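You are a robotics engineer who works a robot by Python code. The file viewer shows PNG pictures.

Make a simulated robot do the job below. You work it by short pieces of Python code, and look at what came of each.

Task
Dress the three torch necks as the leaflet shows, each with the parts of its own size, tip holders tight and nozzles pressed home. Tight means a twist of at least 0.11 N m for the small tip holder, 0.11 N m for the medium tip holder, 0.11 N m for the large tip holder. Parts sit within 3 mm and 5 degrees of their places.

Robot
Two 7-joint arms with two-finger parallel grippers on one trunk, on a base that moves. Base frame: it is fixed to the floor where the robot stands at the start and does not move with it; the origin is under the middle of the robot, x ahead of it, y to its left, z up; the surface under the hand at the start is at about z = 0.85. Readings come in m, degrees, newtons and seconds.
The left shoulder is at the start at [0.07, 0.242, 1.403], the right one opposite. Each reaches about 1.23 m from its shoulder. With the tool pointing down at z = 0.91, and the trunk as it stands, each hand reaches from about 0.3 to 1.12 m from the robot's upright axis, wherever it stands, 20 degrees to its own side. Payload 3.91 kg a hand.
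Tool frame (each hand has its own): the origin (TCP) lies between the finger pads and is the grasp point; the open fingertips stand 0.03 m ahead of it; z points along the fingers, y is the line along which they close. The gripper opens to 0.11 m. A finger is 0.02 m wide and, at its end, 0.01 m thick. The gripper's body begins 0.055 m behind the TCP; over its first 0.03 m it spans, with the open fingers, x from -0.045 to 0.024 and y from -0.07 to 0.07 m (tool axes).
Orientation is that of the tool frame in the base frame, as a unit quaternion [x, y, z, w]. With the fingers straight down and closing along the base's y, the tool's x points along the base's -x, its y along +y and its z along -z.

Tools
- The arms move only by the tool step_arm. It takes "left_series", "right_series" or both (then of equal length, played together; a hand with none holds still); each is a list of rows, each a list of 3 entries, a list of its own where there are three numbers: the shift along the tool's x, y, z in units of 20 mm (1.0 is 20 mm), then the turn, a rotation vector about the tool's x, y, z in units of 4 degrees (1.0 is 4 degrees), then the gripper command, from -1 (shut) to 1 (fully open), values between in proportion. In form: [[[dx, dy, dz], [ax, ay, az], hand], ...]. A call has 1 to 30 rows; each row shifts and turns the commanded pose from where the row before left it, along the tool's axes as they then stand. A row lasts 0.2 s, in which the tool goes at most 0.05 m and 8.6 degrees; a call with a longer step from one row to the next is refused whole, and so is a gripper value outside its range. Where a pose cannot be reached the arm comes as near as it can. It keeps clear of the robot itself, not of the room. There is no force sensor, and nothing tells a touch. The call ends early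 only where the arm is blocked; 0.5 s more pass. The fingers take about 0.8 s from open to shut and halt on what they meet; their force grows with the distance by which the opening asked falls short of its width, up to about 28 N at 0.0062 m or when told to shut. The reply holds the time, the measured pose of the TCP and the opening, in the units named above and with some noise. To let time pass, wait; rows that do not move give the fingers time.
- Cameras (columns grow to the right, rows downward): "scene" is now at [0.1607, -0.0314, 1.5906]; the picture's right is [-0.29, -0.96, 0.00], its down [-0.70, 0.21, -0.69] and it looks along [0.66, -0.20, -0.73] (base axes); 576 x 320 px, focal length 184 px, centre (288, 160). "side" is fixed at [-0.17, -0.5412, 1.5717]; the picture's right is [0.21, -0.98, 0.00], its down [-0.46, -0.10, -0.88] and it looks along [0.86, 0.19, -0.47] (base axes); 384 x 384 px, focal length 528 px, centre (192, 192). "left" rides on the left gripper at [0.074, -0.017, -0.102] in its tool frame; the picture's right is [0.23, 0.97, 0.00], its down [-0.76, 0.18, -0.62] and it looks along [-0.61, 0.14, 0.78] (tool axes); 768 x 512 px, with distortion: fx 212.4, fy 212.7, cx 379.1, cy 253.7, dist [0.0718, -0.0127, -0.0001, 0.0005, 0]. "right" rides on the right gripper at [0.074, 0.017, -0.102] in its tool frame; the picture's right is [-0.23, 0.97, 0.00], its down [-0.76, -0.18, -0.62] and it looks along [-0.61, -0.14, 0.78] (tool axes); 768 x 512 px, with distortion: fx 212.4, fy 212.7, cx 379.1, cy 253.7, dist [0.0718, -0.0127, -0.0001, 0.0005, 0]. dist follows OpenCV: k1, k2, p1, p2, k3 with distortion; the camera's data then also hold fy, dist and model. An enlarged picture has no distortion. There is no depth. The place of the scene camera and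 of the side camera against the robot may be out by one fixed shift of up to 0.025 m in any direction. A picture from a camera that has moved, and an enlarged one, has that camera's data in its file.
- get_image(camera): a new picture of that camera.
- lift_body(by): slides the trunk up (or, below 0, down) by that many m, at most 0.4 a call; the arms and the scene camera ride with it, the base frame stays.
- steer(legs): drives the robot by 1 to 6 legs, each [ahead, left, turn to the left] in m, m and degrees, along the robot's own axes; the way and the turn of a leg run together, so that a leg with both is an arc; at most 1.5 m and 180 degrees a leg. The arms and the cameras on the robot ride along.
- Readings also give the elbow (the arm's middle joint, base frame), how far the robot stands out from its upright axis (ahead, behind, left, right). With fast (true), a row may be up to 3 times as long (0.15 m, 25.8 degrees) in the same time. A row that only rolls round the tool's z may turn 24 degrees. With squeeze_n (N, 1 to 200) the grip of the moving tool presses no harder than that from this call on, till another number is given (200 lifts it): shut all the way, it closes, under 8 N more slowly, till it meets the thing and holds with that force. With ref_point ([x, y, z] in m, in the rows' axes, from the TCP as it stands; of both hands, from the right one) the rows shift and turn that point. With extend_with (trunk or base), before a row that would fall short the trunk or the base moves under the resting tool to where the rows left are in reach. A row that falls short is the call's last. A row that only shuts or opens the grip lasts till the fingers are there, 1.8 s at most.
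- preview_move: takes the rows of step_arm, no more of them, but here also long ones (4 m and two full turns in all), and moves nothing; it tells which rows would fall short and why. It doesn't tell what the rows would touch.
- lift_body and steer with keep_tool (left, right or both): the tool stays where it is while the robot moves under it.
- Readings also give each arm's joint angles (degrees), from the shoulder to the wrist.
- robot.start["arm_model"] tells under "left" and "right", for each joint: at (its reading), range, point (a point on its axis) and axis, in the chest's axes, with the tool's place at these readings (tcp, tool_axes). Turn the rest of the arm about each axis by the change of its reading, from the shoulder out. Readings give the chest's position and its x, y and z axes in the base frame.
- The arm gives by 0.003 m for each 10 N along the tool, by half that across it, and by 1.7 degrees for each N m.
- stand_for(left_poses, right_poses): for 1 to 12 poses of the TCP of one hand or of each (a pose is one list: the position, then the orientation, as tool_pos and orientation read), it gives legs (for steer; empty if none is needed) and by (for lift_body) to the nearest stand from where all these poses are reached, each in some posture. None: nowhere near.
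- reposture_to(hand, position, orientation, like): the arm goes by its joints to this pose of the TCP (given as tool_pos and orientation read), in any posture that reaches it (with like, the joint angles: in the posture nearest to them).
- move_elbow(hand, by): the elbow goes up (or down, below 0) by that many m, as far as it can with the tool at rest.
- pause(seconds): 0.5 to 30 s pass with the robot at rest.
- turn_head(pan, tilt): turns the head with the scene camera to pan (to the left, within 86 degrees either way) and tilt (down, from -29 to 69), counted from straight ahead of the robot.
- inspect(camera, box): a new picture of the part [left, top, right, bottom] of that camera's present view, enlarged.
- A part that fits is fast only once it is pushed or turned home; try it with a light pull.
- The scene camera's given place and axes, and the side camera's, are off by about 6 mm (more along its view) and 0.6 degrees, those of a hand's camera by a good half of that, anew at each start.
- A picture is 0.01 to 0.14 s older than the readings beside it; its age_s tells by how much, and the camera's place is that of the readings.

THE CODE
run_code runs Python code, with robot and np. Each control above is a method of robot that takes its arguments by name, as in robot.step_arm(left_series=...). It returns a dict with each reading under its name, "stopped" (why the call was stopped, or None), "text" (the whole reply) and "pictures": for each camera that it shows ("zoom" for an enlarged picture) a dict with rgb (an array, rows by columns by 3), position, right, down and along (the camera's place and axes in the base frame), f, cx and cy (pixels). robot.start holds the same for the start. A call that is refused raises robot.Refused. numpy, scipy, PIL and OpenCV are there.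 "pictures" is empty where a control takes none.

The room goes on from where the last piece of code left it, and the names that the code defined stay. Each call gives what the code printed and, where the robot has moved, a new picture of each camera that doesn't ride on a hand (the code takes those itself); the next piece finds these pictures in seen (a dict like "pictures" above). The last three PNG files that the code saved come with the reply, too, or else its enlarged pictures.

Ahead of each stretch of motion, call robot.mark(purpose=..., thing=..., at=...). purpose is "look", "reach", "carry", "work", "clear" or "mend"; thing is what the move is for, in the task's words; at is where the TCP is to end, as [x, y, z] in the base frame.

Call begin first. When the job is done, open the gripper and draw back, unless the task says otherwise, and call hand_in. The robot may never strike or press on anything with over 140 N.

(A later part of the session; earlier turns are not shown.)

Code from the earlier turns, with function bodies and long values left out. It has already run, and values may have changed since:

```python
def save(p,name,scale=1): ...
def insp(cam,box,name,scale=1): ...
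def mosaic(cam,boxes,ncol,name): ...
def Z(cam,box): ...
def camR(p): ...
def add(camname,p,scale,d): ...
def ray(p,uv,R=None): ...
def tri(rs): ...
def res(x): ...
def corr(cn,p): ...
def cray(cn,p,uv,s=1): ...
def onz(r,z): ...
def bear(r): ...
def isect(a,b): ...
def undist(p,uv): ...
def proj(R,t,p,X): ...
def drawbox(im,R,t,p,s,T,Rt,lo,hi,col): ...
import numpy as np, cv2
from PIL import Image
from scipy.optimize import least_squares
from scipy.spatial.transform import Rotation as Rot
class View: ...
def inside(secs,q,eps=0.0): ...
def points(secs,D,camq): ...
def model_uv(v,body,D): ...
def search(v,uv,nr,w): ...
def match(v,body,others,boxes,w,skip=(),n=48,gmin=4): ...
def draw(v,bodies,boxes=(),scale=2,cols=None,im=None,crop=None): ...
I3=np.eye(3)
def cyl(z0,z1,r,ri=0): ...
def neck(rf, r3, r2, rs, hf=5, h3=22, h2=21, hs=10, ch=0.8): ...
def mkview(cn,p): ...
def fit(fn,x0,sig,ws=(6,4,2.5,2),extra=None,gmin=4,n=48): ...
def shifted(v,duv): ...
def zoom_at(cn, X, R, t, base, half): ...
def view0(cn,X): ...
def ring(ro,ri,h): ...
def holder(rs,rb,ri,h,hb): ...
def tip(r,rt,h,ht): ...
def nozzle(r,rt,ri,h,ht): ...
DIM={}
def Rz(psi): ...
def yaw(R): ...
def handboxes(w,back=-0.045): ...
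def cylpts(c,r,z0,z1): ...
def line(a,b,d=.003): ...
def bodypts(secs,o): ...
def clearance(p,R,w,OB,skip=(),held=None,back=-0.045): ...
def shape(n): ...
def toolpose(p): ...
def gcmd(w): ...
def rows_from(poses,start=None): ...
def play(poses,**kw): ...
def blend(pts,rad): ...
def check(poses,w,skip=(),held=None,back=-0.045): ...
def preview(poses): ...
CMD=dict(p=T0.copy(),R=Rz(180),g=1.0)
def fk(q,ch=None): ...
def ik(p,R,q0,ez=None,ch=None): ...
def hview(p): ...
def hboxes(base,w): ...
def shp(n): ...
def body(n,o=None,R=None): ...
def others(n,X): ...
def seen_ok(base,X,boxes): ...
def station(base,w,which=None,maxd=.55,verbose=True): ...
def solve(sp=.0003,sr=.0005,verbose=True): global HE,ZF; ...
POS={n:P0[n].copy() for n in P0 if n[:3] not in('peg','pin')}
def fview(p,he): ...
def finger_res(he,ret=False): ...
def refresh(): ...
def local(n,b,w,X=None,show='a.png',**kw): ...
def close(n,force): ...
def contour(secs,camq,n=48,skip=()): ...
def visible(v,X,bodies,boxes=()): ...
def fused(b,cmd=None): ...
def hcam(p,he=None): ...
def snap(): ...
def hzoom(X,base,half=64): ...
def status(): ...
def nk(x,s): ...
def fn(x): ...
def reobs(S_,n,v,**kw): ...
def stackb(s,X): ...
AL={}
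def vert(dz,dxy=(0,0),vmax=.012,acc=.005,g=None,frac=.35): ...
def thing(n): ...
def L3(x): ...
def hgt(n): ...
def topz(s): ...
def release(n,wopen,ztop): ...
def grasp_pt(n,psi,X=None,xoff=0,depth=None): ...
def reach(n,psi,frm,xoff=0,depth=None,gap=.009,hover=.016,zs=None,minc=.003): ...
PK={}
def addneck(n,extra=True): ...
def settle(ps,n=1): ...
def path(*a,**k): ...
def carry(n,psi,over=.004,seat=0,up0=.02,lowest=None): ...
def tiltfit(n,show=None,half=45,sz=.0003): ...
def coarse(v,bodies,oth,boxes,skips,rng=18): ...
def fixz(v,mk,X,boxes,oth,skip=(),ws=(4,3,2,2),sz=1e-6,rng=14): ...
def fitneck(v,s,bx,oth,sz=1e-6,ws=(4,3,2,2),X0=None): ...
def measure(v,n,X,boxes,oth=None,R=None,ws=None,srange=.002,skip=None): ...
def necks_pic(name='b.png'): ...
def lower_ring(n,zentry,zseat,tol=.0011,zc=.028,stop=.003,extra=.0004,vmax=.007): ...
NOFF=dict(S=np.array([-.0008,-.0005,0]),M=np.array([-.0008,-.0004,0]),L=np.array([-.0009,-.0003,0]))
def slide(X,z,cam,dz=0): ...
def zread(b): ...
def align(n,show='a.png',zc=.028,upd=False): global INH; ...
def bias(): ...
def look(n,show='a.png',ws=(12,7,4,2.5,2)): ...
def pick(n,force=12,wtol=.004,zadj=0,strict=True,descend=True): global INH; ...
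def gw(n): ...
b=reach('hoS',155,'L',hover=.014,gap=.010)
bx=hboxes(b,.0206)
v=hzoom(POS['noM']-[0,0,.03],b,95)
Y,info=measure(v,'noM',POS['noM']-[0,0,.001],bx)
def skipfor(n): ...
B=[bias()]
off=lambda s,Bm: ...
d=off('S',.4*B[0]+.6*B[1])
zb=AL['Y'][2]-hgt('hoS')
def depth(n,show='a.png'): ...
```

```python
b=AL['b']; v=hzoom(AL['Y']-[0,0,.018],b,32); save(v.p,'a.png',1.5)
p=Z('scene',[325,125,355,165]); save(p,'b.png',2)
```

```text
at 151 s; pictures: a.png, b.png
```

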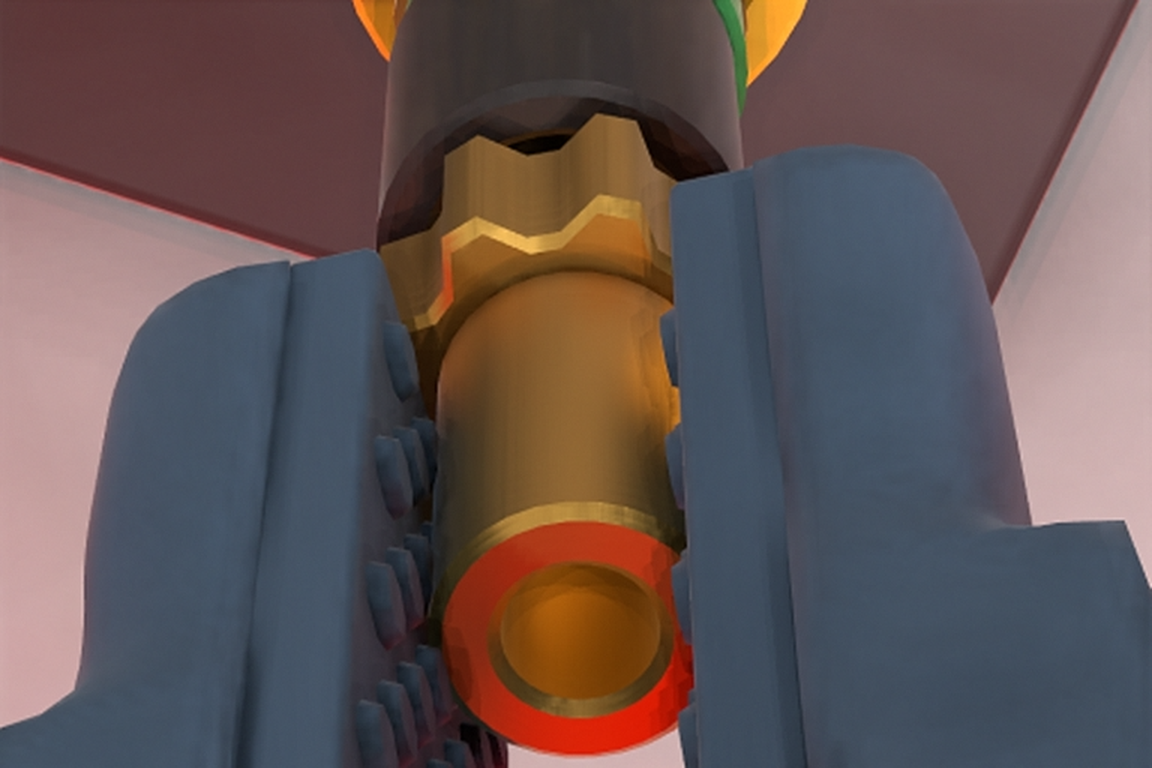

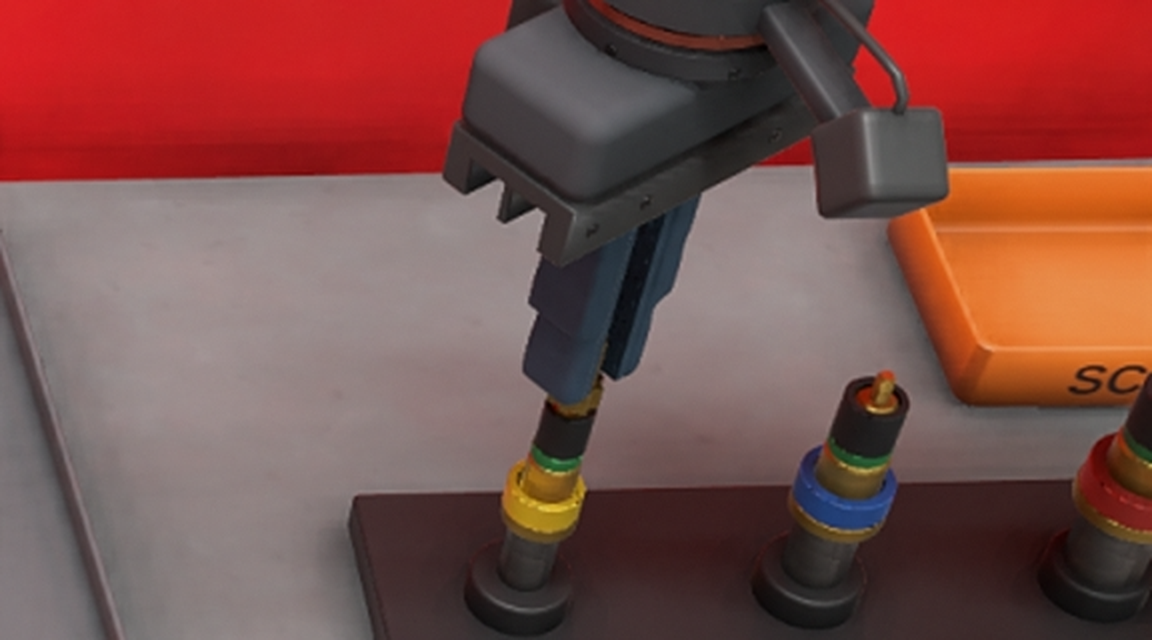

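```python
def starpts(P,phi):
    rb,rv,a1,a2,h,hb=P; X=[];T=[]
    for k in range(8):
        c=phi+45*k; V=[(rv,c-45+a2),(rv,c-a2),(rb,c-a1),(rb,c+a1),(rv,c+a2)]
        V=np.array([[r*np.cos(np.radians(t)),r*np.sin(np.radians(t))] for r,t in V])
        for z in (-h,-h+hb):
            for i in range(4):
                t=V[i+1]-V[i]; t/=np.linalg.norm(t)
                for u in (.25,.5,.75): X.append(np.r_[V[i]+(V[i+1]-V[i])*u,z]); T.append(np.r_[t,0])
    return np.array(X),np.array(T)
def star_uv(v,o,R,P,phi):
    X,T=starpts(P,phi); X=o+X@R.T*1e-3; uv=v.proj(X); t=v.proj(X+T@R.T*1e-4)-uv; t/=np.linalg.norm(t,axis=1)[:,None]; return X,uv,np.c_[-t[:,1],t[:,0]]
def star_vis(v,n,o,R,P,X,bx):
    d=DIM[n]; core=[cyl(-P[4],-P[4]+P[5]-.1,P[1]-.2),cyl(-P[4]+P[5],0,d[0])]
    h=(v.t-o)[:2]; h/=np.linalg.norm(h); front=((X-o)[:,:2]@h)/np.linalg.norm((X-o)[:,:2],axis=1)>.45
    return front&visible(v,X,[(core,o,R)],bx)
def starfit(v,n,X,bx,P,phi0=None,freeP=False,sz=.001,st=.05,show=None,scale=1.25):
    P=np.array(P,float)
    if phi0 is None:
        sc=[]
        for ph in np.arange(0,45,1.5):
            Xs,uv,nr=star_uv(v,X,I3,P,ph); m=star_vis(v,n,X,I3,P,Xs,bx); o,g=search(v,uv[m],nr[m],3); sc.append((np.mean(np.tanh(g/12)*np.exp(-(o/3)**2)),ph))
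        phi0=max(sc)[1]
    sig=np.r_[.002,.002,sz,st,st,5,np.array([.4,.4,2,2,.6,.6])*(1 if freeP else 1e-6)]; x0=np.r_[np.zeros(5),phi0,P]; x=x0.copy()
    pose=lambda x:(X+x[:3],Rot.from_rotvec([x[3],x[4],0]).as_matrix())
    for w in (6,4,3,2,2):
        o,R=pose(x); Xs,uv,nr=star_uv(v,o,R,x[6:],x[5]); m=star_vis(v,n,o,R,x[6:],Xs,bx); of,g=search(v,uv,nr,w); m&=g>4; q=uv+nr*of[:,None]
        D,q2,n2,wt=match(v,body(n,o,R),[],bx,w,skipfor(n))
        def rs(y,full=True):
            xx=x0+y*sig; o,R=pose(xx); e1=((star_uv(v,o,R,xx[6:],xx[5])[1]-q)*nr).sum(1)[m]; e2=((model_uv(v,body(n,o,R),D)[1]-q2)*n2).sum(1); e=np.r_[e1,e2]
            if not full: return e1,e2
            s=max(.6,w/4); return np.r_[np.sign(e)*s*np.sqrt(np.log1p((e/s)**2)),y]
        so=least_squares(rs,(x-x0)/sig,method='lm'); x=x0+so.x*sig
    e1,e2=rs(so.x,False); o,R=pose(x)
    if show:
        im=draw(v,[([shp(n)[1]],o,R)],bx,scale=scale); Xs,uv,nr=star_uv(v,o,R,x[6:],x[5])
        for p_ in (uv[star_vis(v,n,o,R,x[6:],Xs,bx)]+.5)*scale-.5: cv2.circle(im,tuple(np.round(p_*16).astype(int)),16,(255,0,255),-1,cv2.LINE_AA,4)
        Image.fromarray(im).save(show)
    return dict(o=o,R=R,phi=x[5]%45,P=x[6:],tilt=np.degrees(x[3:5]),n=(len(e1),len(e2)),med=(round(float(np.median(abs(e1))),2),round(float(np.median(abs(e2))),2)))
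f0=starfit(PK['v'],'hoS',PK['Y'],hboxes(PK['b'],.0206),[8.05,6.3,6,16,25.3,7.8],freeP=True,sz=1e-6,st=1e-6,show='a.png',scale=2); print(f0)
Image.open('a.png').crop((450,200,1100,850)).save('a.png')
SP={'S':f0['P']}
f1=starfit(v,'hoS',AL['Y'],hboxes(b,.0098),SP['S'],show='b.png'); T,R=AL['T'],AL['R']
bot=f1['o']+f1['R']@[0,0,-.0255]; print(f1); print('top in tool',(f1['o']-T)@R*1e3,'bottom',(bot-T)@R*1e3,'neck',(AL['N']-T)@R*1e3)
```

```text
{'o': array([ 0.9303, -0.3072,  0.8799]), 'R': array([[ 1., -0.,  0.],
       [-0.,  1.,  0.],
       [-0., -0.,  1.]]), 'phi': np.float64(6.122543081518952), 'P': array([ 8.169 ,  6.5746,  6.0107, 15.8916, 25.3156,  7.2516]), 'tilt': array([-0.,  0.]), 'n': (63, 125), 'med': (0.37, 0.42)}
{'o': array([ 0.7116, -0.4477,  0.9865]), 'R': array([[ 0.9998,  0.    , -0.0184],
       [ 0.    ,  1.    ,  0.0003],
       [ 0.0184, -0.0003,  0.9998]]), 'phi': np.float64(38.189206998092956), 'P': array([ 8.169 ,  6.5746,  6.0107, 15.8916, 25.3156,  7.2516]), 'tilt': array([-0.0193, -1.057 ]), 'n': (42, 47), 'med': (0.38, 0.22)}
top in tool [ 2.2139  0.312  12.3764] bottom [ 1.7936  0.1455 37.8723] neck [ 0.4629 -0.1247 34.0157]
at 151 s; pictures: a.png, b.png
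```

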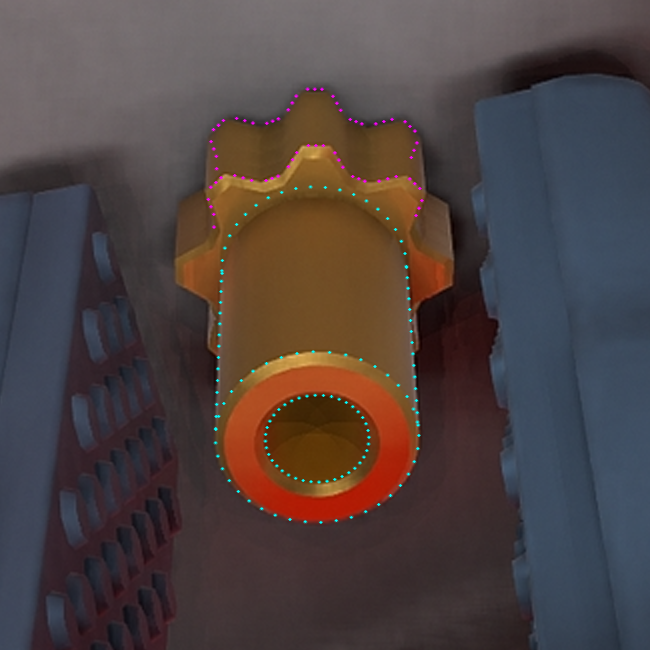

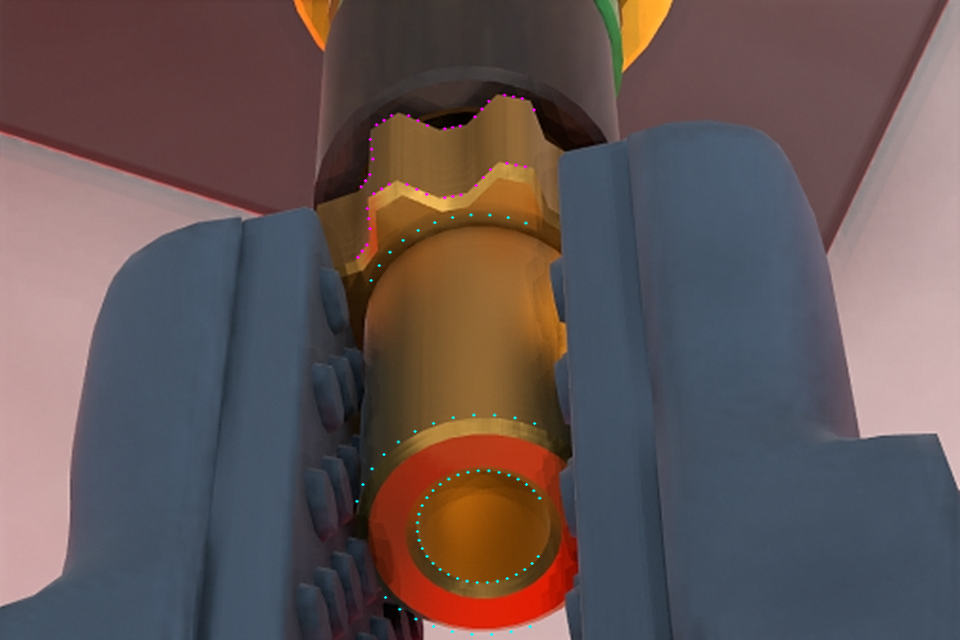

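```python
def upsi(): return (yaw(CMD['R'])+130)%360-130
def turn(dpsi,dz,axis,inh,step=20,g=None,lead=0.0):
    """roll about the part's axis; inh: xy of that axis in the tool frame"""
    ps0=upsi(); p0=CMD['p'].copy(); a0=(p0+CMD['R']@np.r_[inh,0])[:2]; L=abs(dpsi)
    s=np.linspace(0,L,300); ds=s[1]; acc=step/2.2; v=np.minimum(step,np.minimum(np.sqrt(2*acc*(s+ds/2)),np.sqrt(2*acc*(L-s+ds/2))))
    t=np.r_[0,np.cumsum(2*ds/(v[1:]+v[:-1]))]; N=int(np.ceil(t[-1])); out=[]
    for k in range(1,N+1):
        u=np.interp(t[-1]*k/N,t,s)/L; R=Rz(ps0+dpsi*u); a=a0+(np.array(axis)-a0)*min(1,k/2)
        out.append((np.r_[a-(R@np.r_[inh,0])[:2],p0[2]+dz*u+lead*min(1,k/2)],R,CMD['g'] if g is None else g))
    return out
def holder_state(n,show='b.png',X=None,zfix=True):
    s=n[-1]; b=AL['b']; T,R=AL['T'],AL['R']; X=AL['Y'] if X is None else X; v=hzoom(X-[0,0,.016],b,34 if s=='S' else 42)
    f=starfit(v,n,X,hboxes(b,CMD['r']['right_gripper_width']),SP[s],sz=1e-6 if zfix else .001,st=.01,show=show,scale=1)
    print(' lobes: base %.1f, against hand %.1f'%(f['phi'],(f['phi']-yaw(R))%45),'top in tool',np.round((f['o']-T)@R*1e3,2),'tilt',np.round(f['tilt'],1),f['med'],f['n']); return f
AX=(POS['nS']+[-.0003,-.0006,0])[:2]; INH=np.array([.0011,.0001,.01385])
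robot.mark(purpose='work',thing='small tip holder, screwed tight',at=L3(CMD['p']+[0,0,-.004]))
ps=turn(-150,-.001,AX,INH[:2],lead=-.0008); print(len(ps),preview(ps))
play(ps); status(); depth('hoS'); f=holder_state('hoS')
```

```text
10 every row is in reach
t=153.6 cmd [ 0.7126 -0.4481  0.997 ] psi 48.0 | read [1.2 1.7 1. ] cam [-0.1  0.8  0.4] rot [ 0.07  0.   -0.13] w 0.0098 j [  62   66  -77  104 -105   80  -10]
 part in tool [ 1.3   0.17 13.85] free [ 1.44  0.2  13.64] {'n': 63, 'med': 0.36, 'inl': 0.75} 
 neck-POS [-0.69 -0.81 -0.97] free z -1.27 read -0.68 {'n': 103, 'med': 0.31, 'inl': 0.83}
 OFFSET [-0.57 -0.33] (tool) [-0.63 -0.2 ] bottom over stud top -6.3
 coaxial depth -7.8, commanded -7.3
 lobes: base 22.0, against hand 19.1 top in tool [ 1.35  0.06 13.85] tilt [-0.2  0.4] (0.42, 0.81) (43, 62)
at 154 s; pictures: scene, side, a.png, b.png
```

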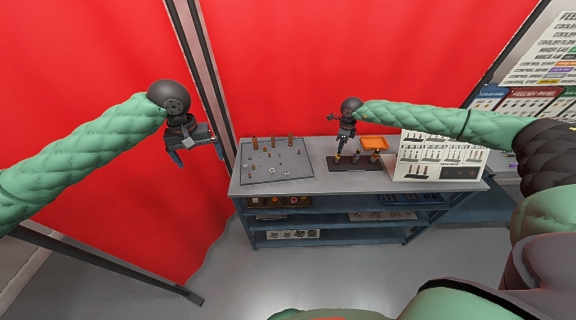

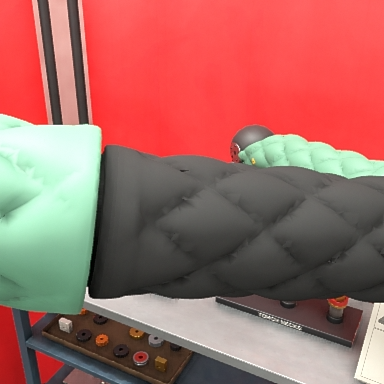

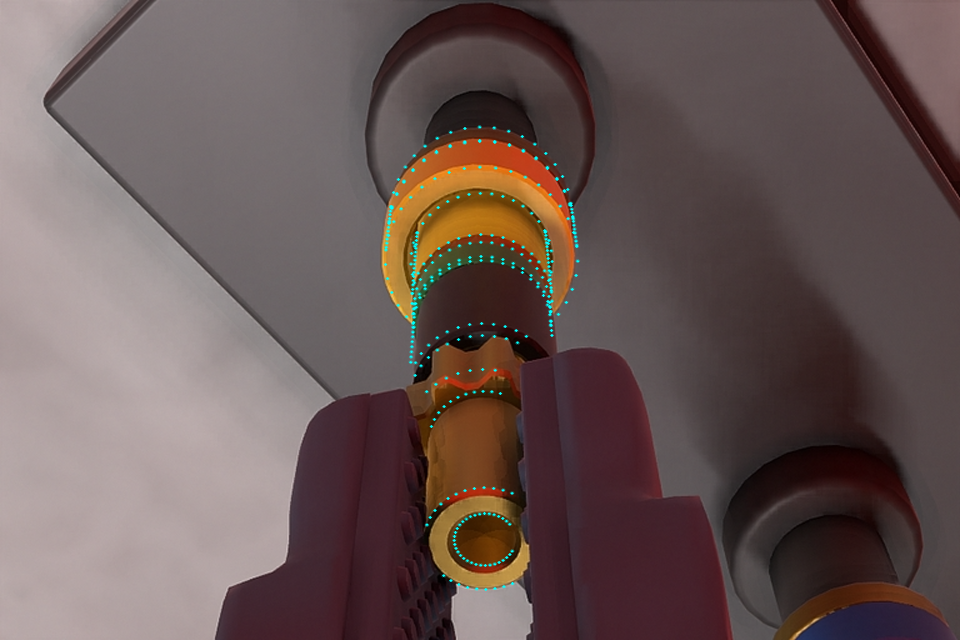

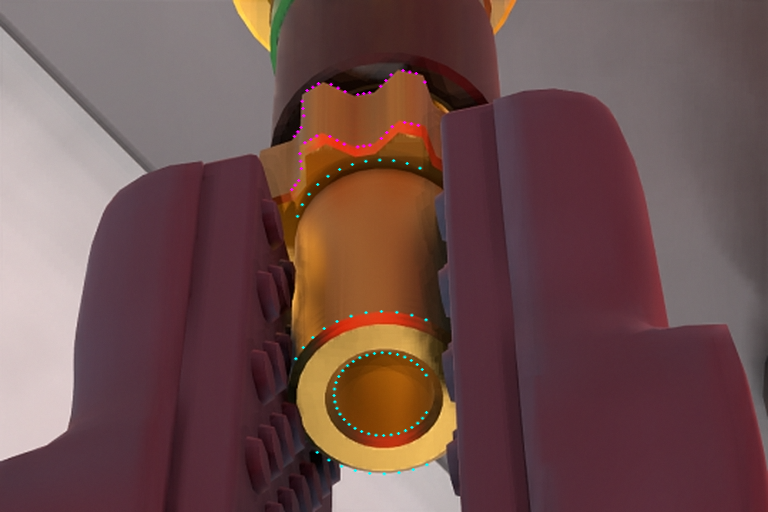

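```python
AX=(POS['nS']+[-.0004,-.0006,0])[:2]
ps=turn(-168,-.0009,AX,INH[:2]); print(len(ps),preview(ps))
play(ps); status(); depth('hoS'); f=holder_state('hoS')
```

```text
11 every row is in reach
t=156.1 cmd [ 0.7139 -0.4464  0.9961] psi -120.0 | read [ 0.1 -0.4  1.7] cam [ 0.4 -1.2  1.9] rot [ 0.    0.02 -0.19] w 0.0098 j [  55   65  -68  104 -107   83  158]
 part in tool [ 1.18  0.16 13.85] free [ 1.23  0.14 13.78] {'n': 65, 'med': 0.47, 'inl': 0.82} 
 neck-POS [-0.19 -0.28 -1.09] free z -0.92 read -1.8 {'n': 111, 'med': 0.4, 'inl': 0.85}
 OFFSET [0.31 0.36] (tool) [-0.46 -0.09] bottom over stud top -7.1
 coaxial depth -8.2, commanded -8.2
 lobes: base 33.7, against hand 18.9 top in tool [ 1.21  0.06 13.85] tilt [ 0.2 -0.2] (0.43, 0.73) (43, 59)
at 156 s; pictures: scene, side, a.png, b.png
```

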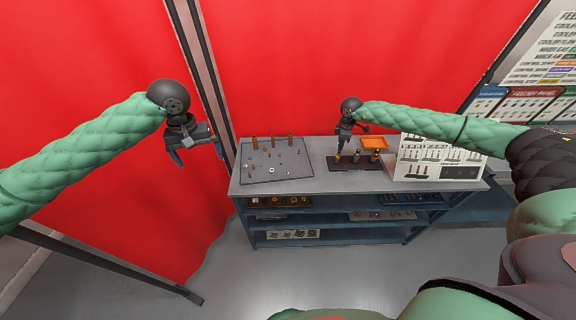

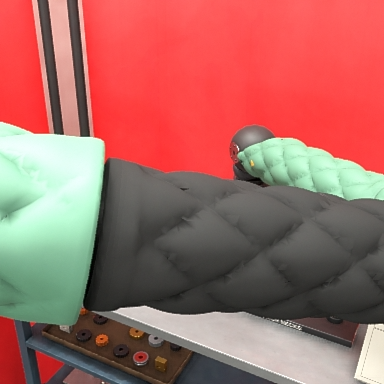

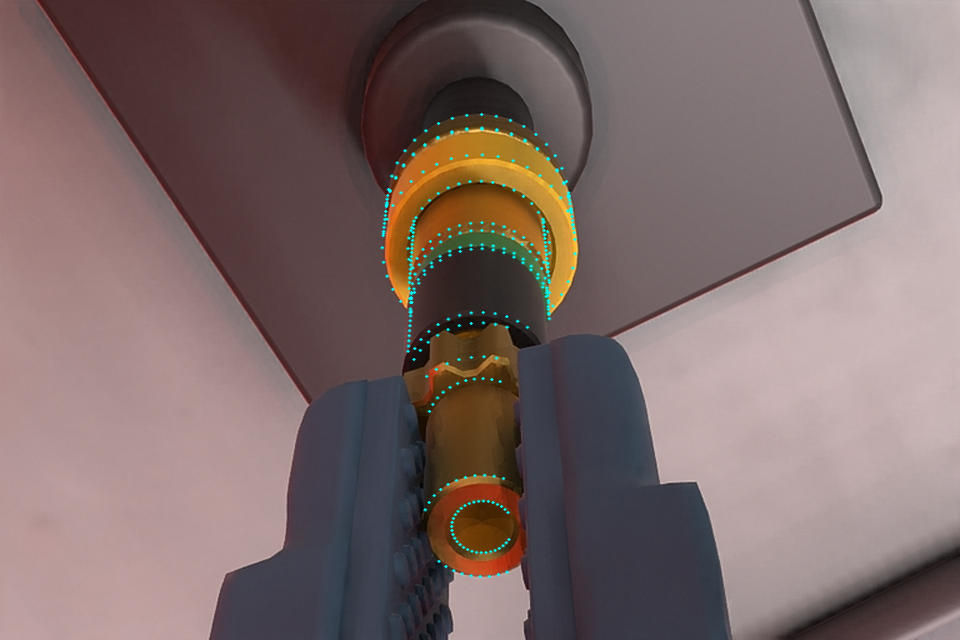

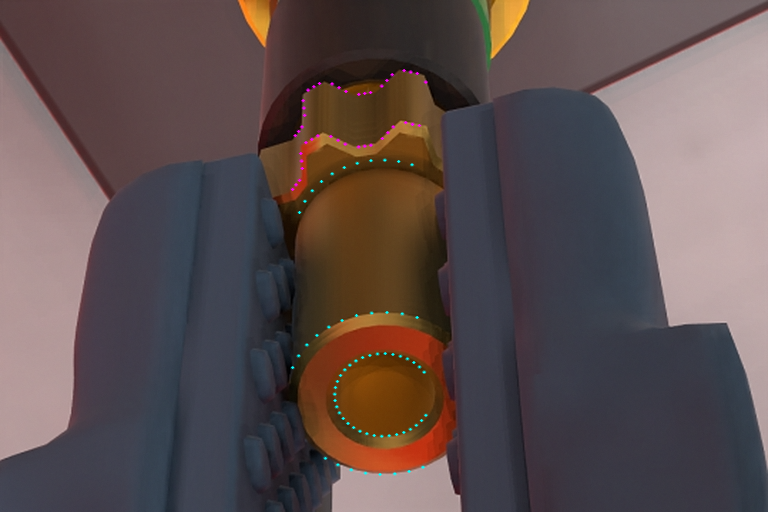

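```python
def free_holder(n,zguess,show='b.png'):
    """holder on its neck, fingers open: its height over the stud top and its lobe angle"""
    s=n[-1]; b=status(); T,R=toolpose(b); bx=hboxes(b,CMD['r']['right_gripper_width'])
    vn=hzoom(POS['n'+s]-[0,0,.02],b,68); hb=[body(n,np.r_[(POS['n'+s]+NOFF[s])[:2],zguess])]
    N,i2=fitneck(vn,s,bx,hb); Nf,i3=fitneck(vn,s,bx,hb,sz=.002,ws=(3,2,2),X0=N)
    N=slide(Nf,N[2]+.6*(Nf[2]-N[2])-.3*zread(b),vn.t,-.035)
    X=np.r_[N[:2],zguess]; v=hzoom(X-[0,0,.016],b,34 if s=='S' else 42)
    Y,i1=fixz(v,lambda o:body(n,o),X,bx,[],skipfor(n),ws=(12,4,2),rng=30)
    f=starfit(v,n,Y,bx,SP[s],sz=1e-6,st=.003,show=show,scale=1)
    d=f['o']-[0,0,.012]-v.t; h=d[:2]/np.linalg.norm(d[:2]); k=((N-f['o'])[:2]@h)/np.linalg.norm(d[:2]); z=f['o'][2]+k*d[2]
    print(' neck-POS',np.round((N-POS['n'+s])*1e3,2),'| holder bottom over stud top %.1f'%((z-hgt(n)-N[2])*1e3),'lobes base %.1f'%f['phi'],f['med'],f['n'])
    f.update(N=N,ztop=z); return f
play([(CMD['p'],CMD['R'],gcmd(.025))])
AX=(POS['nS']+[-.0004,-.0005,0])[:2]
ztop=POS['nS'][2]-.007+hgt('hoS'); zt=ztop+.03-.0235
ps=turn(311.2,zt-CMD['p'][2],AX,INH[:2],step=23)
ps=[(p+(R@np.r_[INH[:2],0])*min(1,(i+1)/3),R,g) for i,(p,R,g) in enumerate(ps)]
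print(len(ps),preview(ps)); play(ps)
f=free_holder('hoS',ztop)
```

```text
16 every row is in reach
t=160.5 cmd [ 0.7133 -0.4472  0.99  ] psi -168.8 | read [ 1.4 -0.1  1.2] cam [1.2 0.6 0. ] rot [ 0.18  0.   -0.13] w 0.0245 j [  67   66  -85  104 -103   77 -152]
 neck-POS [-0.71 -0.33 -0.33] | holder bottom over stud top -7.9 lobes base 33.8 (0.67, 0.58) (65, 117)
at 160 s; pictures: scene, side, b.png
```

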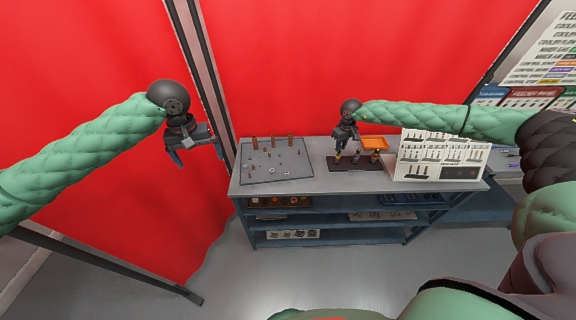

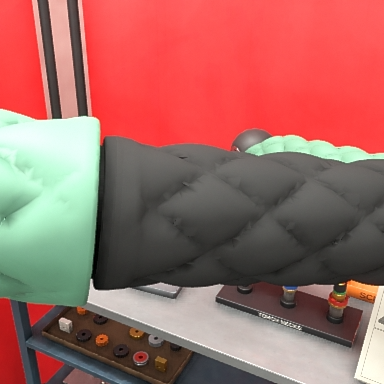

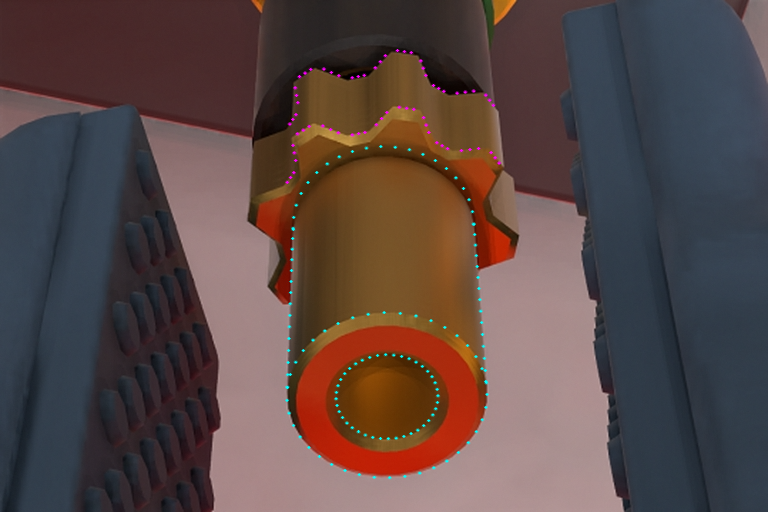

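```python
r=play([(CMD['p'],CMD['R'],-1.0)],squeeze_n=20); print(r['right_gripper_width'])
def lobes(n,ztop,show='b.png'):
    s=n[-1]; b=status(); T,R=toolpose(b); bx=hboxes(b,CMD['r']['right_gripper_width']); X=np.r_[(T+R@np.r_[INH[:2],0])[:2],ztop]
    v=hzoom(X-[0,0,.016],b,34 if s=='S' else 42); Y,i1=fixz(v,lambda o:body(n,o),X,bx,[],skipfor(n),ws=(12,4,2),rng=30)
    f=starfit(v,n,Y,bx,SP[s],sz=1e-6,st=.003,show=show,scale=1)
    print(' lobes: base %.1f, against hand %.1f'%(f['phi'],(f['phi']-yaw(R))%45),'top in tool',np.round((f['o']-T)@R*1e3,2),f['med'],f['n']); return f
INH=np.array([.0002,0,.0074]); zt=f['ztop']
f=lobes('hoS',zt,show=None)
AX=(POS['nS']+[-.0005,-.0005,0])[:2]
play(turn(-112.5,-.0005,AX,INH[:2],step=15)); zt-=.0005; f=lobes('hoS',zt)
```

```text
0.0135
t=161.7 cmd [ 0.7133 -0.4472  0.99  ] psi -168.8 | read [0.8 0.2 1.1] cam [ 1.3  1.7 -0.2] rot [-0.03  0.09 -0.11] w 0.0135 j [  67   66  -85  104 -103   77 -152]
 lobes: base 29.4, against hand 18.3 top in tool [-0.15 -0.3   7.72] (0.8, 0.61) (43, 87)
t=164.1 cmd [ 0.7131 -0.4474  0.9895] psi 78.7 | read [0.8 0.3 0.5] cam [ 0.9 -0.8  0.5] rot [-0.14  0.07 -0.29] w 0.0135 j [  63   66  -80  104 -104   79  -40]
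 lobes: base 6.4, against hand 18.0 top in tool [-0.15 -0.27  7.72] (0.65, 0.55) (48, 75)
at 164 s; pictures: scene, side, b.png
```

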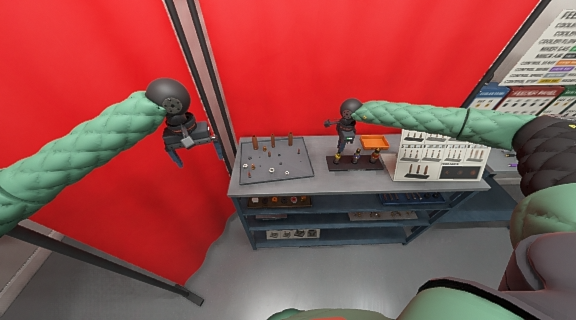

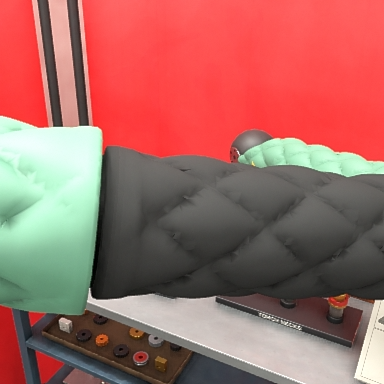

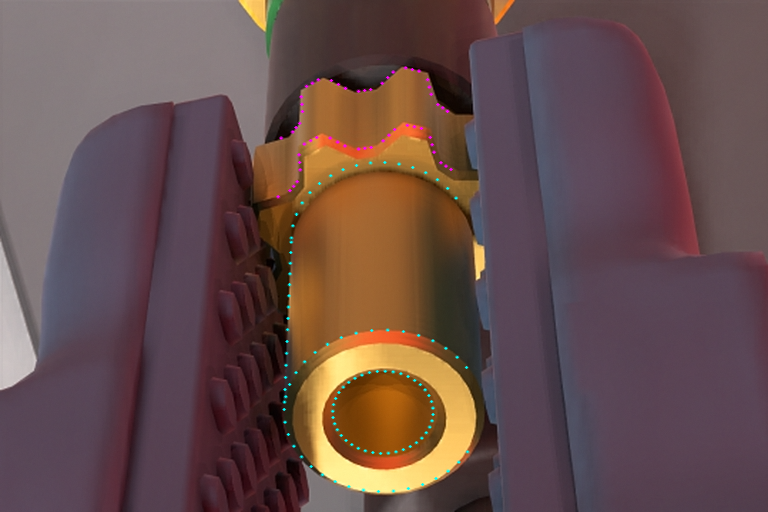

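```python
play(turn(-112.5,-.0005,AX,INH[:2],step=15)); zt-=.0005; f=lobes('hoS',zt)
if abs((f['phi']-yaw(CMD['R']))%45-18)<2 and abs(CMD['r']['right_gripper_width']-.0135)<.0003:
    play(turn(-90,-.0004,AX,INH[:2],step=15)); zt-=.0004; f=lobes('hoS',zt)
INH=(f['o']-CMD['p'])@CMD['R']; depth('hoS')
```

```text
t=166.6 cmd [ 0.713  -0.4471  0.989 ] psi -33.8 | read [ 0.8 -1.   0.9] cam [0.8 0.9 1.1] rot [ 0.1   0.14 -0.48] w 0.0135 j [  58   65  -73  104 -106   81   72]
 lobes: base 28.2, against hand 17.5 top in tool [-0.29 -0.24  7.73] (0.65, 0.68) (46, 82)
t=168.5 cmd [ 0.7133 -0.4471  0.9886] psi -123.8 | read [ 0.9 -1.1  1. ] cam [ 0.1 -0.   1.4] rot [ 0.26  0.01 -0.49] w 0.0135 j [  54   65  -68  104 -107   83  161]
 lobes: base 28.5, against hand 17.8 top in tool [-0.39 -0.11  7.73] (0.8, 0.54) (49, 70)
 part in tool [-0.5  -0.16  7.72] free [0.7  0.19 5.9 ] {'n': 100, 'med': 0.67, 'inl': 0.67} 
 neck-POS [-0.36 -0.4  -0.4 ] free z -0.05 read -1.23 {'n': 109, 'med': 0.4, 'inl': 0.83}
 OFFSET [-0.39 -0.43] (tool) [0.58 0.08] bottom over stud top -9.2
 coaxial depth -8.0, commanded -9.6
at 168 s; pictures: scene, side, b.png, a.png
```

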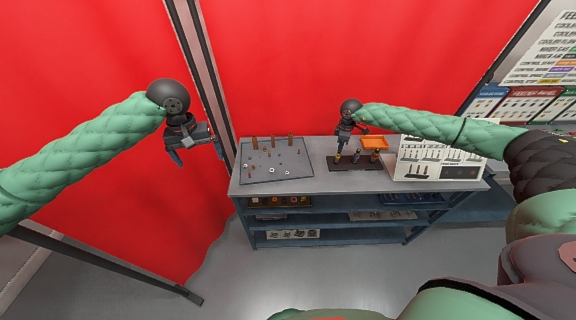

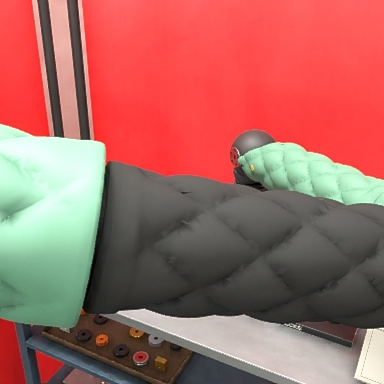

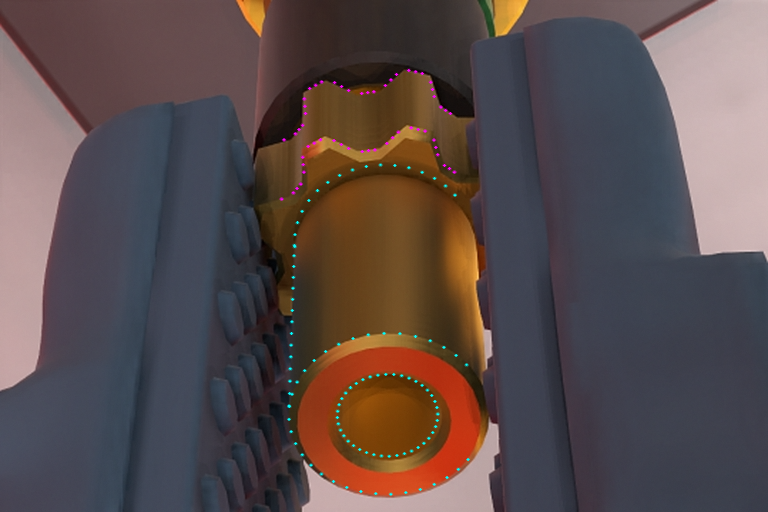

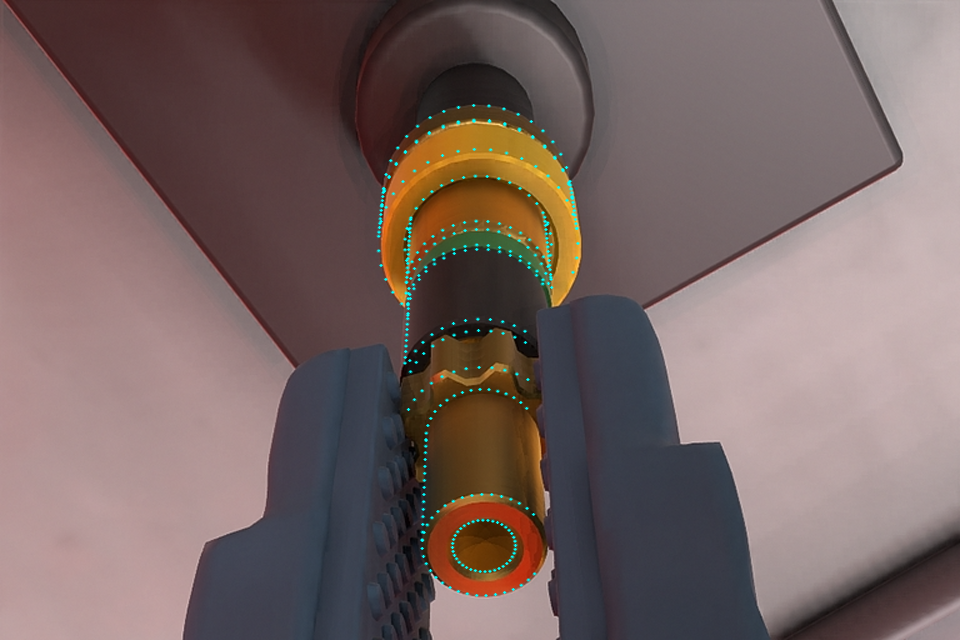

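```python
play([(CMD['p'],CMD['R'],gcmd(.024))])
# flats face the pads when the lobes stand 18 degrees against the hand
phi=f['phi']; target=[a for a in (phi-18+45*np.arange(8)) if 160<a<=205][0]; print(target)
ps=turn(target-upsi(),.0006,AX,np.zeros(2),step=23); play(ps)
f2=free_holder('hoS',zt)
p=Z('scene',[330,140,350,160]); save(p,'a.png',1.5)
```

```text
190.46919441930757
t=172.9 cmd [ 0.7132 -0.4472  0.9892] psi -169.5 | read [ 1.2  1.4 -1.1] cam [ 2.2  0.9 -1.2] rot [0.22 0.26 0.11] w 0.0243 j [  66   66  -84  104 -103   77 -152]
 neck-POS [-1.37 -0.34  1.11] | holder bottom over stud top -8.2 lobes base 25.1 (0.73, 0.66) (25, 83)
at 173 s; pictures: scene, side, b.png, a.png
```

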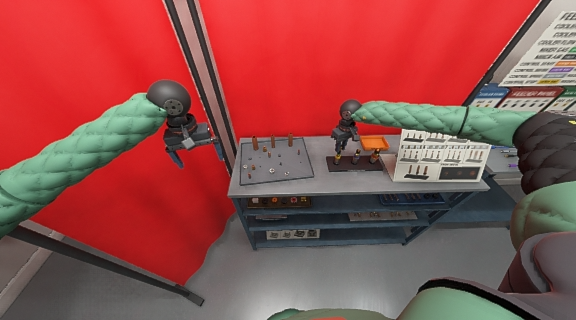

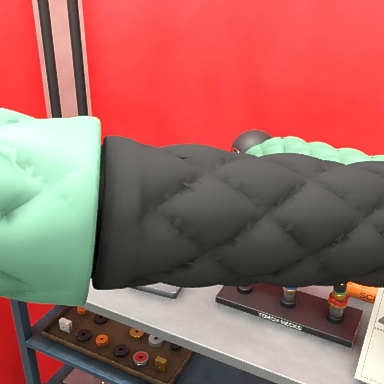

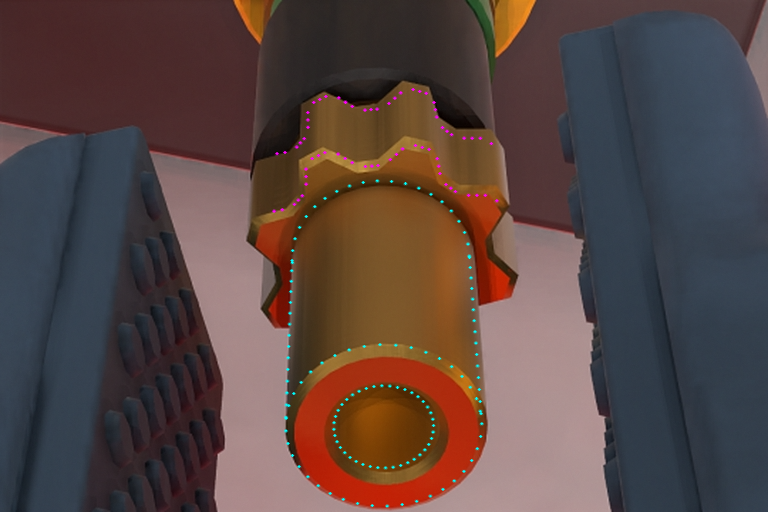

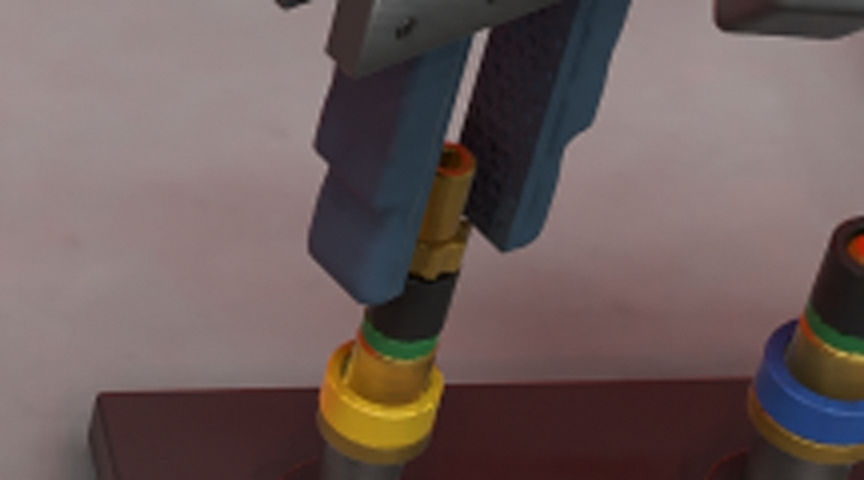

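```python
import glob,os,json
fs=sorted(glob.glob('*_zoom.png'),key=lambda s:int(s.split('_')[0]))[-26:]
for fn_ in fs:
    im=Image.open(fn_); print(fn_,im.size,str(im.info)[:230])
```

```text
at 173 s; pictures: none, as the robot has not moved
```

```python
print(os.getcwd(), len(os.listdir('.')), sorted(os.listdir('.'))[:30])
for d_ in os.listdir('.'):
    if os.path.isdir(d_): L=sorted(os.listdir(d_)); print(d_,len(L),L[-12:])
```

```text
/workdir/runs/start0 17 ['.link', '.mark', '.new', '.shown', 'a.png', 'b.png', 'c.png', 'cal.py', 'geo.py', 'l0.png', 'l1.png', 'l2.png', 'mot.py', 'now.json', 'pics', 'printed.txt', 'vis.py']
.link 1403 ['out68', 'out69', 'out7', 'out70', 'out71', 'out72', 'out73', 'out74', 'out8', 'out9', 'pid', 'up']
.shown 218 ['070_0.jpg', '070_0.png', '071_0.jpg', '071_0.png', '072_0.jpg', '072_0.png', '072_1.jpg', '072_1.png', '073_0.jpg', '073_0.png', '073_1.jpg', '073_1.png']
pics 1132 ['633_right.json', '633_right.png', '634_zoom.json', '634_zoom.png', '635_zoom.json', '635_zoom.png', '636_zoom.json', '636_zoom.png', '637_scene.json', '637_scene.png', '637_side.json', '637_side.png']
at 173 s; pictures: none, as the robot has not moved
```

```python
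fs=sorted(glob.glob('pics/*_zoom.json'),key=lambda s:int(os.path.basename(s).split('_')[0]))[-42:]
print(open(fs[-2]).read())
for fn_ in fs:
    j=json.load(open(fn_)); print(os.path.basename(fn_)[:3],j.get('f'),j.get('position'),round(np.degrees(np.arctan2(-j['along'][1],-j['along'][0]))+13))
```

```text
{"position": [0.64, -0.4436, 1.0903], "right": [0.0423, 0.9991, 0.0036], "down": [0.7847, -0.0354, 0.6188], "along": [0.6185, -0.0234, -0.7855], "f": 2401.3, "cx": 372.8, "cy": 570.4, "age_s": 0.037}
538 1208.0 [0.6996, -0.5631, 1.0744] 75
544 1282.6 [0.8746, -0.2611, 1.0247] 155
545 1282.6 [0.8746, -0.2611, 1.0247] 155
546 983.2 [0.8746, -0.2611, 1.0247] 155
547 1334.9 [0.8746, -0.2611, 1.0247] 155
549 3617.3 [-0.17, -0.5412, 1.5717] -155
550 3617.3 [-0.17, -0.5412, 1.5717] -155
551 3617.3 [-0.17, -0.5412, 1.5717] -155
553 1559.8 [0.162, -0.0302, 1.5918] 176
554 2725.3 [0.8746, -0.2611, 1.0247] 155
556 880.6 [0.8746, -0.2611, 1.0247] 155
559 1283.4 [0.8719, -0.2604, 0.9942] 155
565 1282.6 [0.6385, -0.4526, 1.1084] -162
566 1208.0 [0.6385, -0.4526, 1.1084] -162
567 2042.6 [0.6385, -0.4526, 1.1084] -162
570 1282.6 [0.6385, -0.4526, 1.1084] -162
571 1208.0 [0.6385, -0.4526, 1.1084] -162
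575 1282.6 [0.6392, -0.4548, 1.1081] -162
576 1208.0 [0.6392, -0.4548, 1.1081] -162
580 1282.6 [0.6387, -0.4542, 1.1032] -162
581 1208.0 [0.6387, -0.4542, 1.1032] -162
586 1282.6 [0.6393, -0.4522, 1.1003] -162
587 1208.0 [0.6393, -0.4522, 1.1003] -162
589 2554.6 [0.6393, -0.4522, 1.1003] -162
590 1473.1 [0.161, -0.0318, 1.5893] 176
595 1283.4 [0.7747, -0.4039, 1.0995] 48
596 1208.0 [0.7747, -0.4039, 1.0995] 48
597 2403.9 [0.7747, -0.4039, 1.0995] 48
603 1282.6 [0.6625, -0.5031, 1.1001] -120
604 1208.0 [0.6625, -0.5031, 1.1001] -120
605 2403.9 [0.6625, -0.5031, 1.1001] -120
611 1208.0 [0.6386, -0.4445, 1.092] 191
612 2403.9 [0.6386, -0.4445, 1.092] 191
616 2403.9 [0.6389, -0.443, 1.0919] 191
619 2403.9 [0.7457, -0.3789, 1.0918] 78
623 2403.9 [0.7656, -0.5021, 1.0919] -34
626 2403.9 [0.6577, -0.4991, 1.0918] -124
628 1283.0 [0.6577, -0.4991, 1.0918] -124
629 1208.0 [0.6577, -0.4991, 1.0918] -124
634 1208.0 [0.64, -0.4436, 1.0903] 191
635 2401.3 [0.64, -0.4436, 1.0903] 191
636 2946.3 [0.1616, -0.032, 1.5923] 176
at 173 s; pictures: none, as the robot has not moved
```

```python
def load(k):
    j=json.load(open(f'pics/{k}_zoom.json')); j={a:(np.array(b) if isinstance(b,list) else b) for a,b in j.items()}; j['rgb']=np.array(Image.open(f'pics/{k}_zoom.png').convert('RGB')); return j
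pa,pb_=load(611),load(634); va,vb=hview(pa),hview(pb_)
def track(A,B,c,hw,hh,rng=14,pred=(0,0)):
    u,v=int(c[0]),int(c[1]); S=4
    ta=cv2.resize(A[v-hh:v+hh,u-hw:u+hw].astype('float32'),None,fx=S,fy=S,interpolation=cv2.INTER_CUBIC); u2,v2=u+int(pred[0]),v+int(pred[1])
    tb=cv2.resize(B[v2-hh-rng:v2+hh+rng,u2-hw-rng:u2+hw+rng].astype('float32'),None,fx=S,fy=S,interpolation=cv2.INTER_CUBIC)
    m=cv2.matchTemplate(tb,ta,cv2.TM_CCOEFF_NORMED); j=np.unravel_index(m.argmax(),m.shape); return np.array([j[1]/S-rng+int(pred[0]),j[0]/S-rng+int(pred[1])]),m.max()
Image.fromarray(np.hstack([cv2.resize(p['rgb'][:,250:520],None,fx=2,fy=2,interpolation=cv2.INTER_CUBIC) for p in (pa,pb_)])).save('a.png')
print(pa['cx'],pa['cy'],pb_['cx'],pb_['cy'])
```

```text
376.8 484.7 376.8 480.2
at 173 s; pictures: a.png
```

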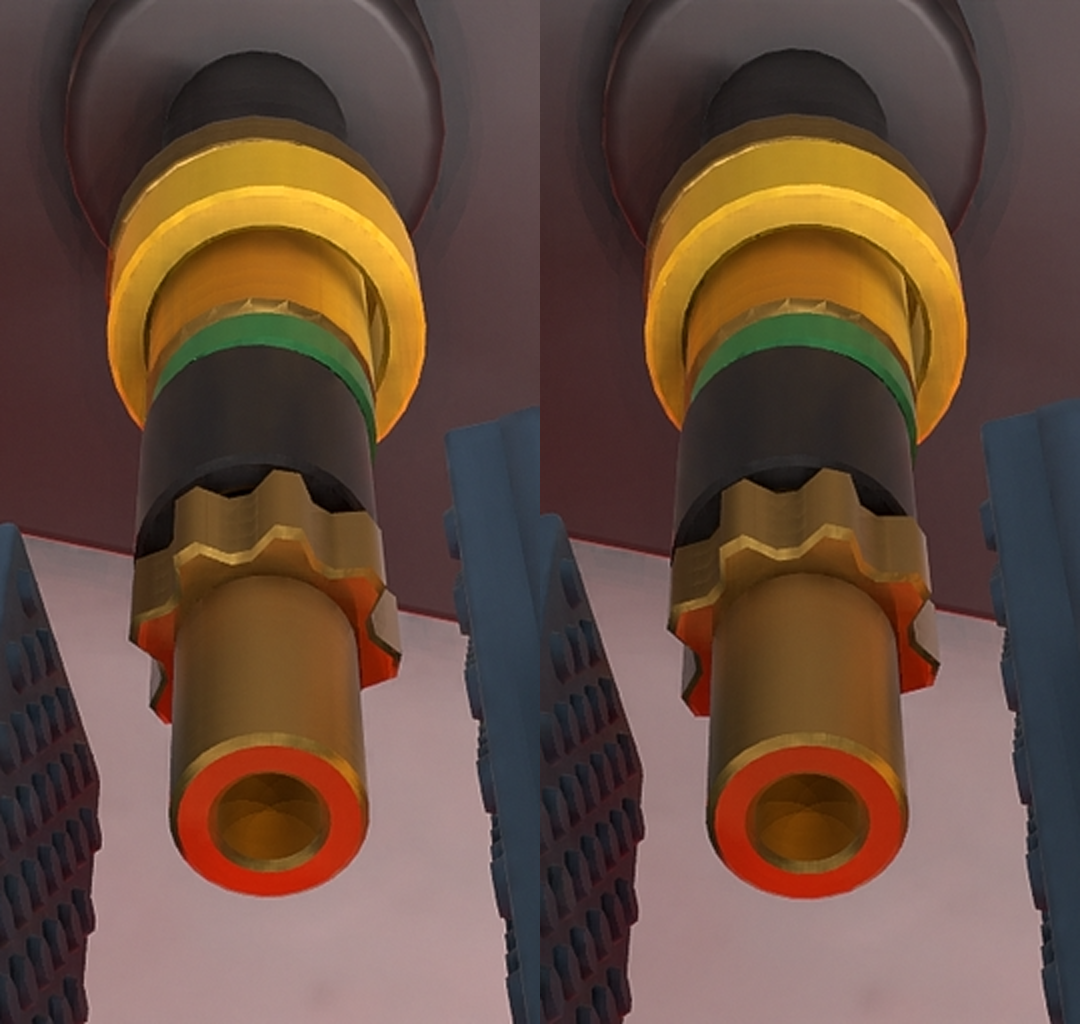

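```python
r=play([(CMD['p'],CMD['R'],-1.0)],squeeze_n=20); print(r['right_gripper_width'])
def neckview(s='S'):
    b=snap(); return hzoom(POS['n'+s]-[0,0,.02],b,68),b
v0,b0=neckview(); status()
play(vert(.003,vmax=.0015,acc=.002)); status(); v1,b1=neckview()
def rel(va,vb,s,ztop):
    A,B=va.rgb,vb.rgb; out=[]
    for nm,X,hw,hh in [('collar',POS['n'+s]+NOFF[s]+[0,0,-.05],45,22),('holder',np.r_[(POS['n'+s]+NOFF[s])[:2],ztop],36,36)]:
        c=va.proj(X)[0]
        if nm=='collar': c=c-[0,55]
        d,m=track(A,B,c,hw,hh,rng=26); d=d-(vb.c-va.c); print(' ',nm,'moved in the hand camera by',np.round(d,1),'px',round(m,2))
rel(v0,v1,'S',POS['nS'][2]+.017)
Image.fromarray(np.hstack([cv2.resize(v.rgb[:,250:520],None,fx=1.6,fy=1.6,interpolation=cv2.INTER_CUBIC) for v in (v0,v1)])).save('a.png')
```

```text
0.0133
t=173.9 cmd [ 0.7132 -0.4472  0.9892] psi -169.5 | read [ 0.8  1.6 -0.8] cam [ 0.4  0.8 -0.3] rot [-0.2   0.26 -0.25] w 0.0133 j [  66   66  -84  104 -104   77 -152]
t=174.6 cmd [ 0.7132 -0.4472  0.9922] psi -169.5 | read [ 0.8  1.6 -3.8] cam [ 0.4  0.8 -3.3] rot [-0.2   0.3  -0.26] w 0.0133 j [  66   66  -84  104 -104   77 -151]
  collar moved in the hand camera by [0.5 0.3] px 0.99
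  holder moved in the hand camera by [-0.2 -0.2] px 0.99
at 175 s; pictures: scene, side, a.png
```

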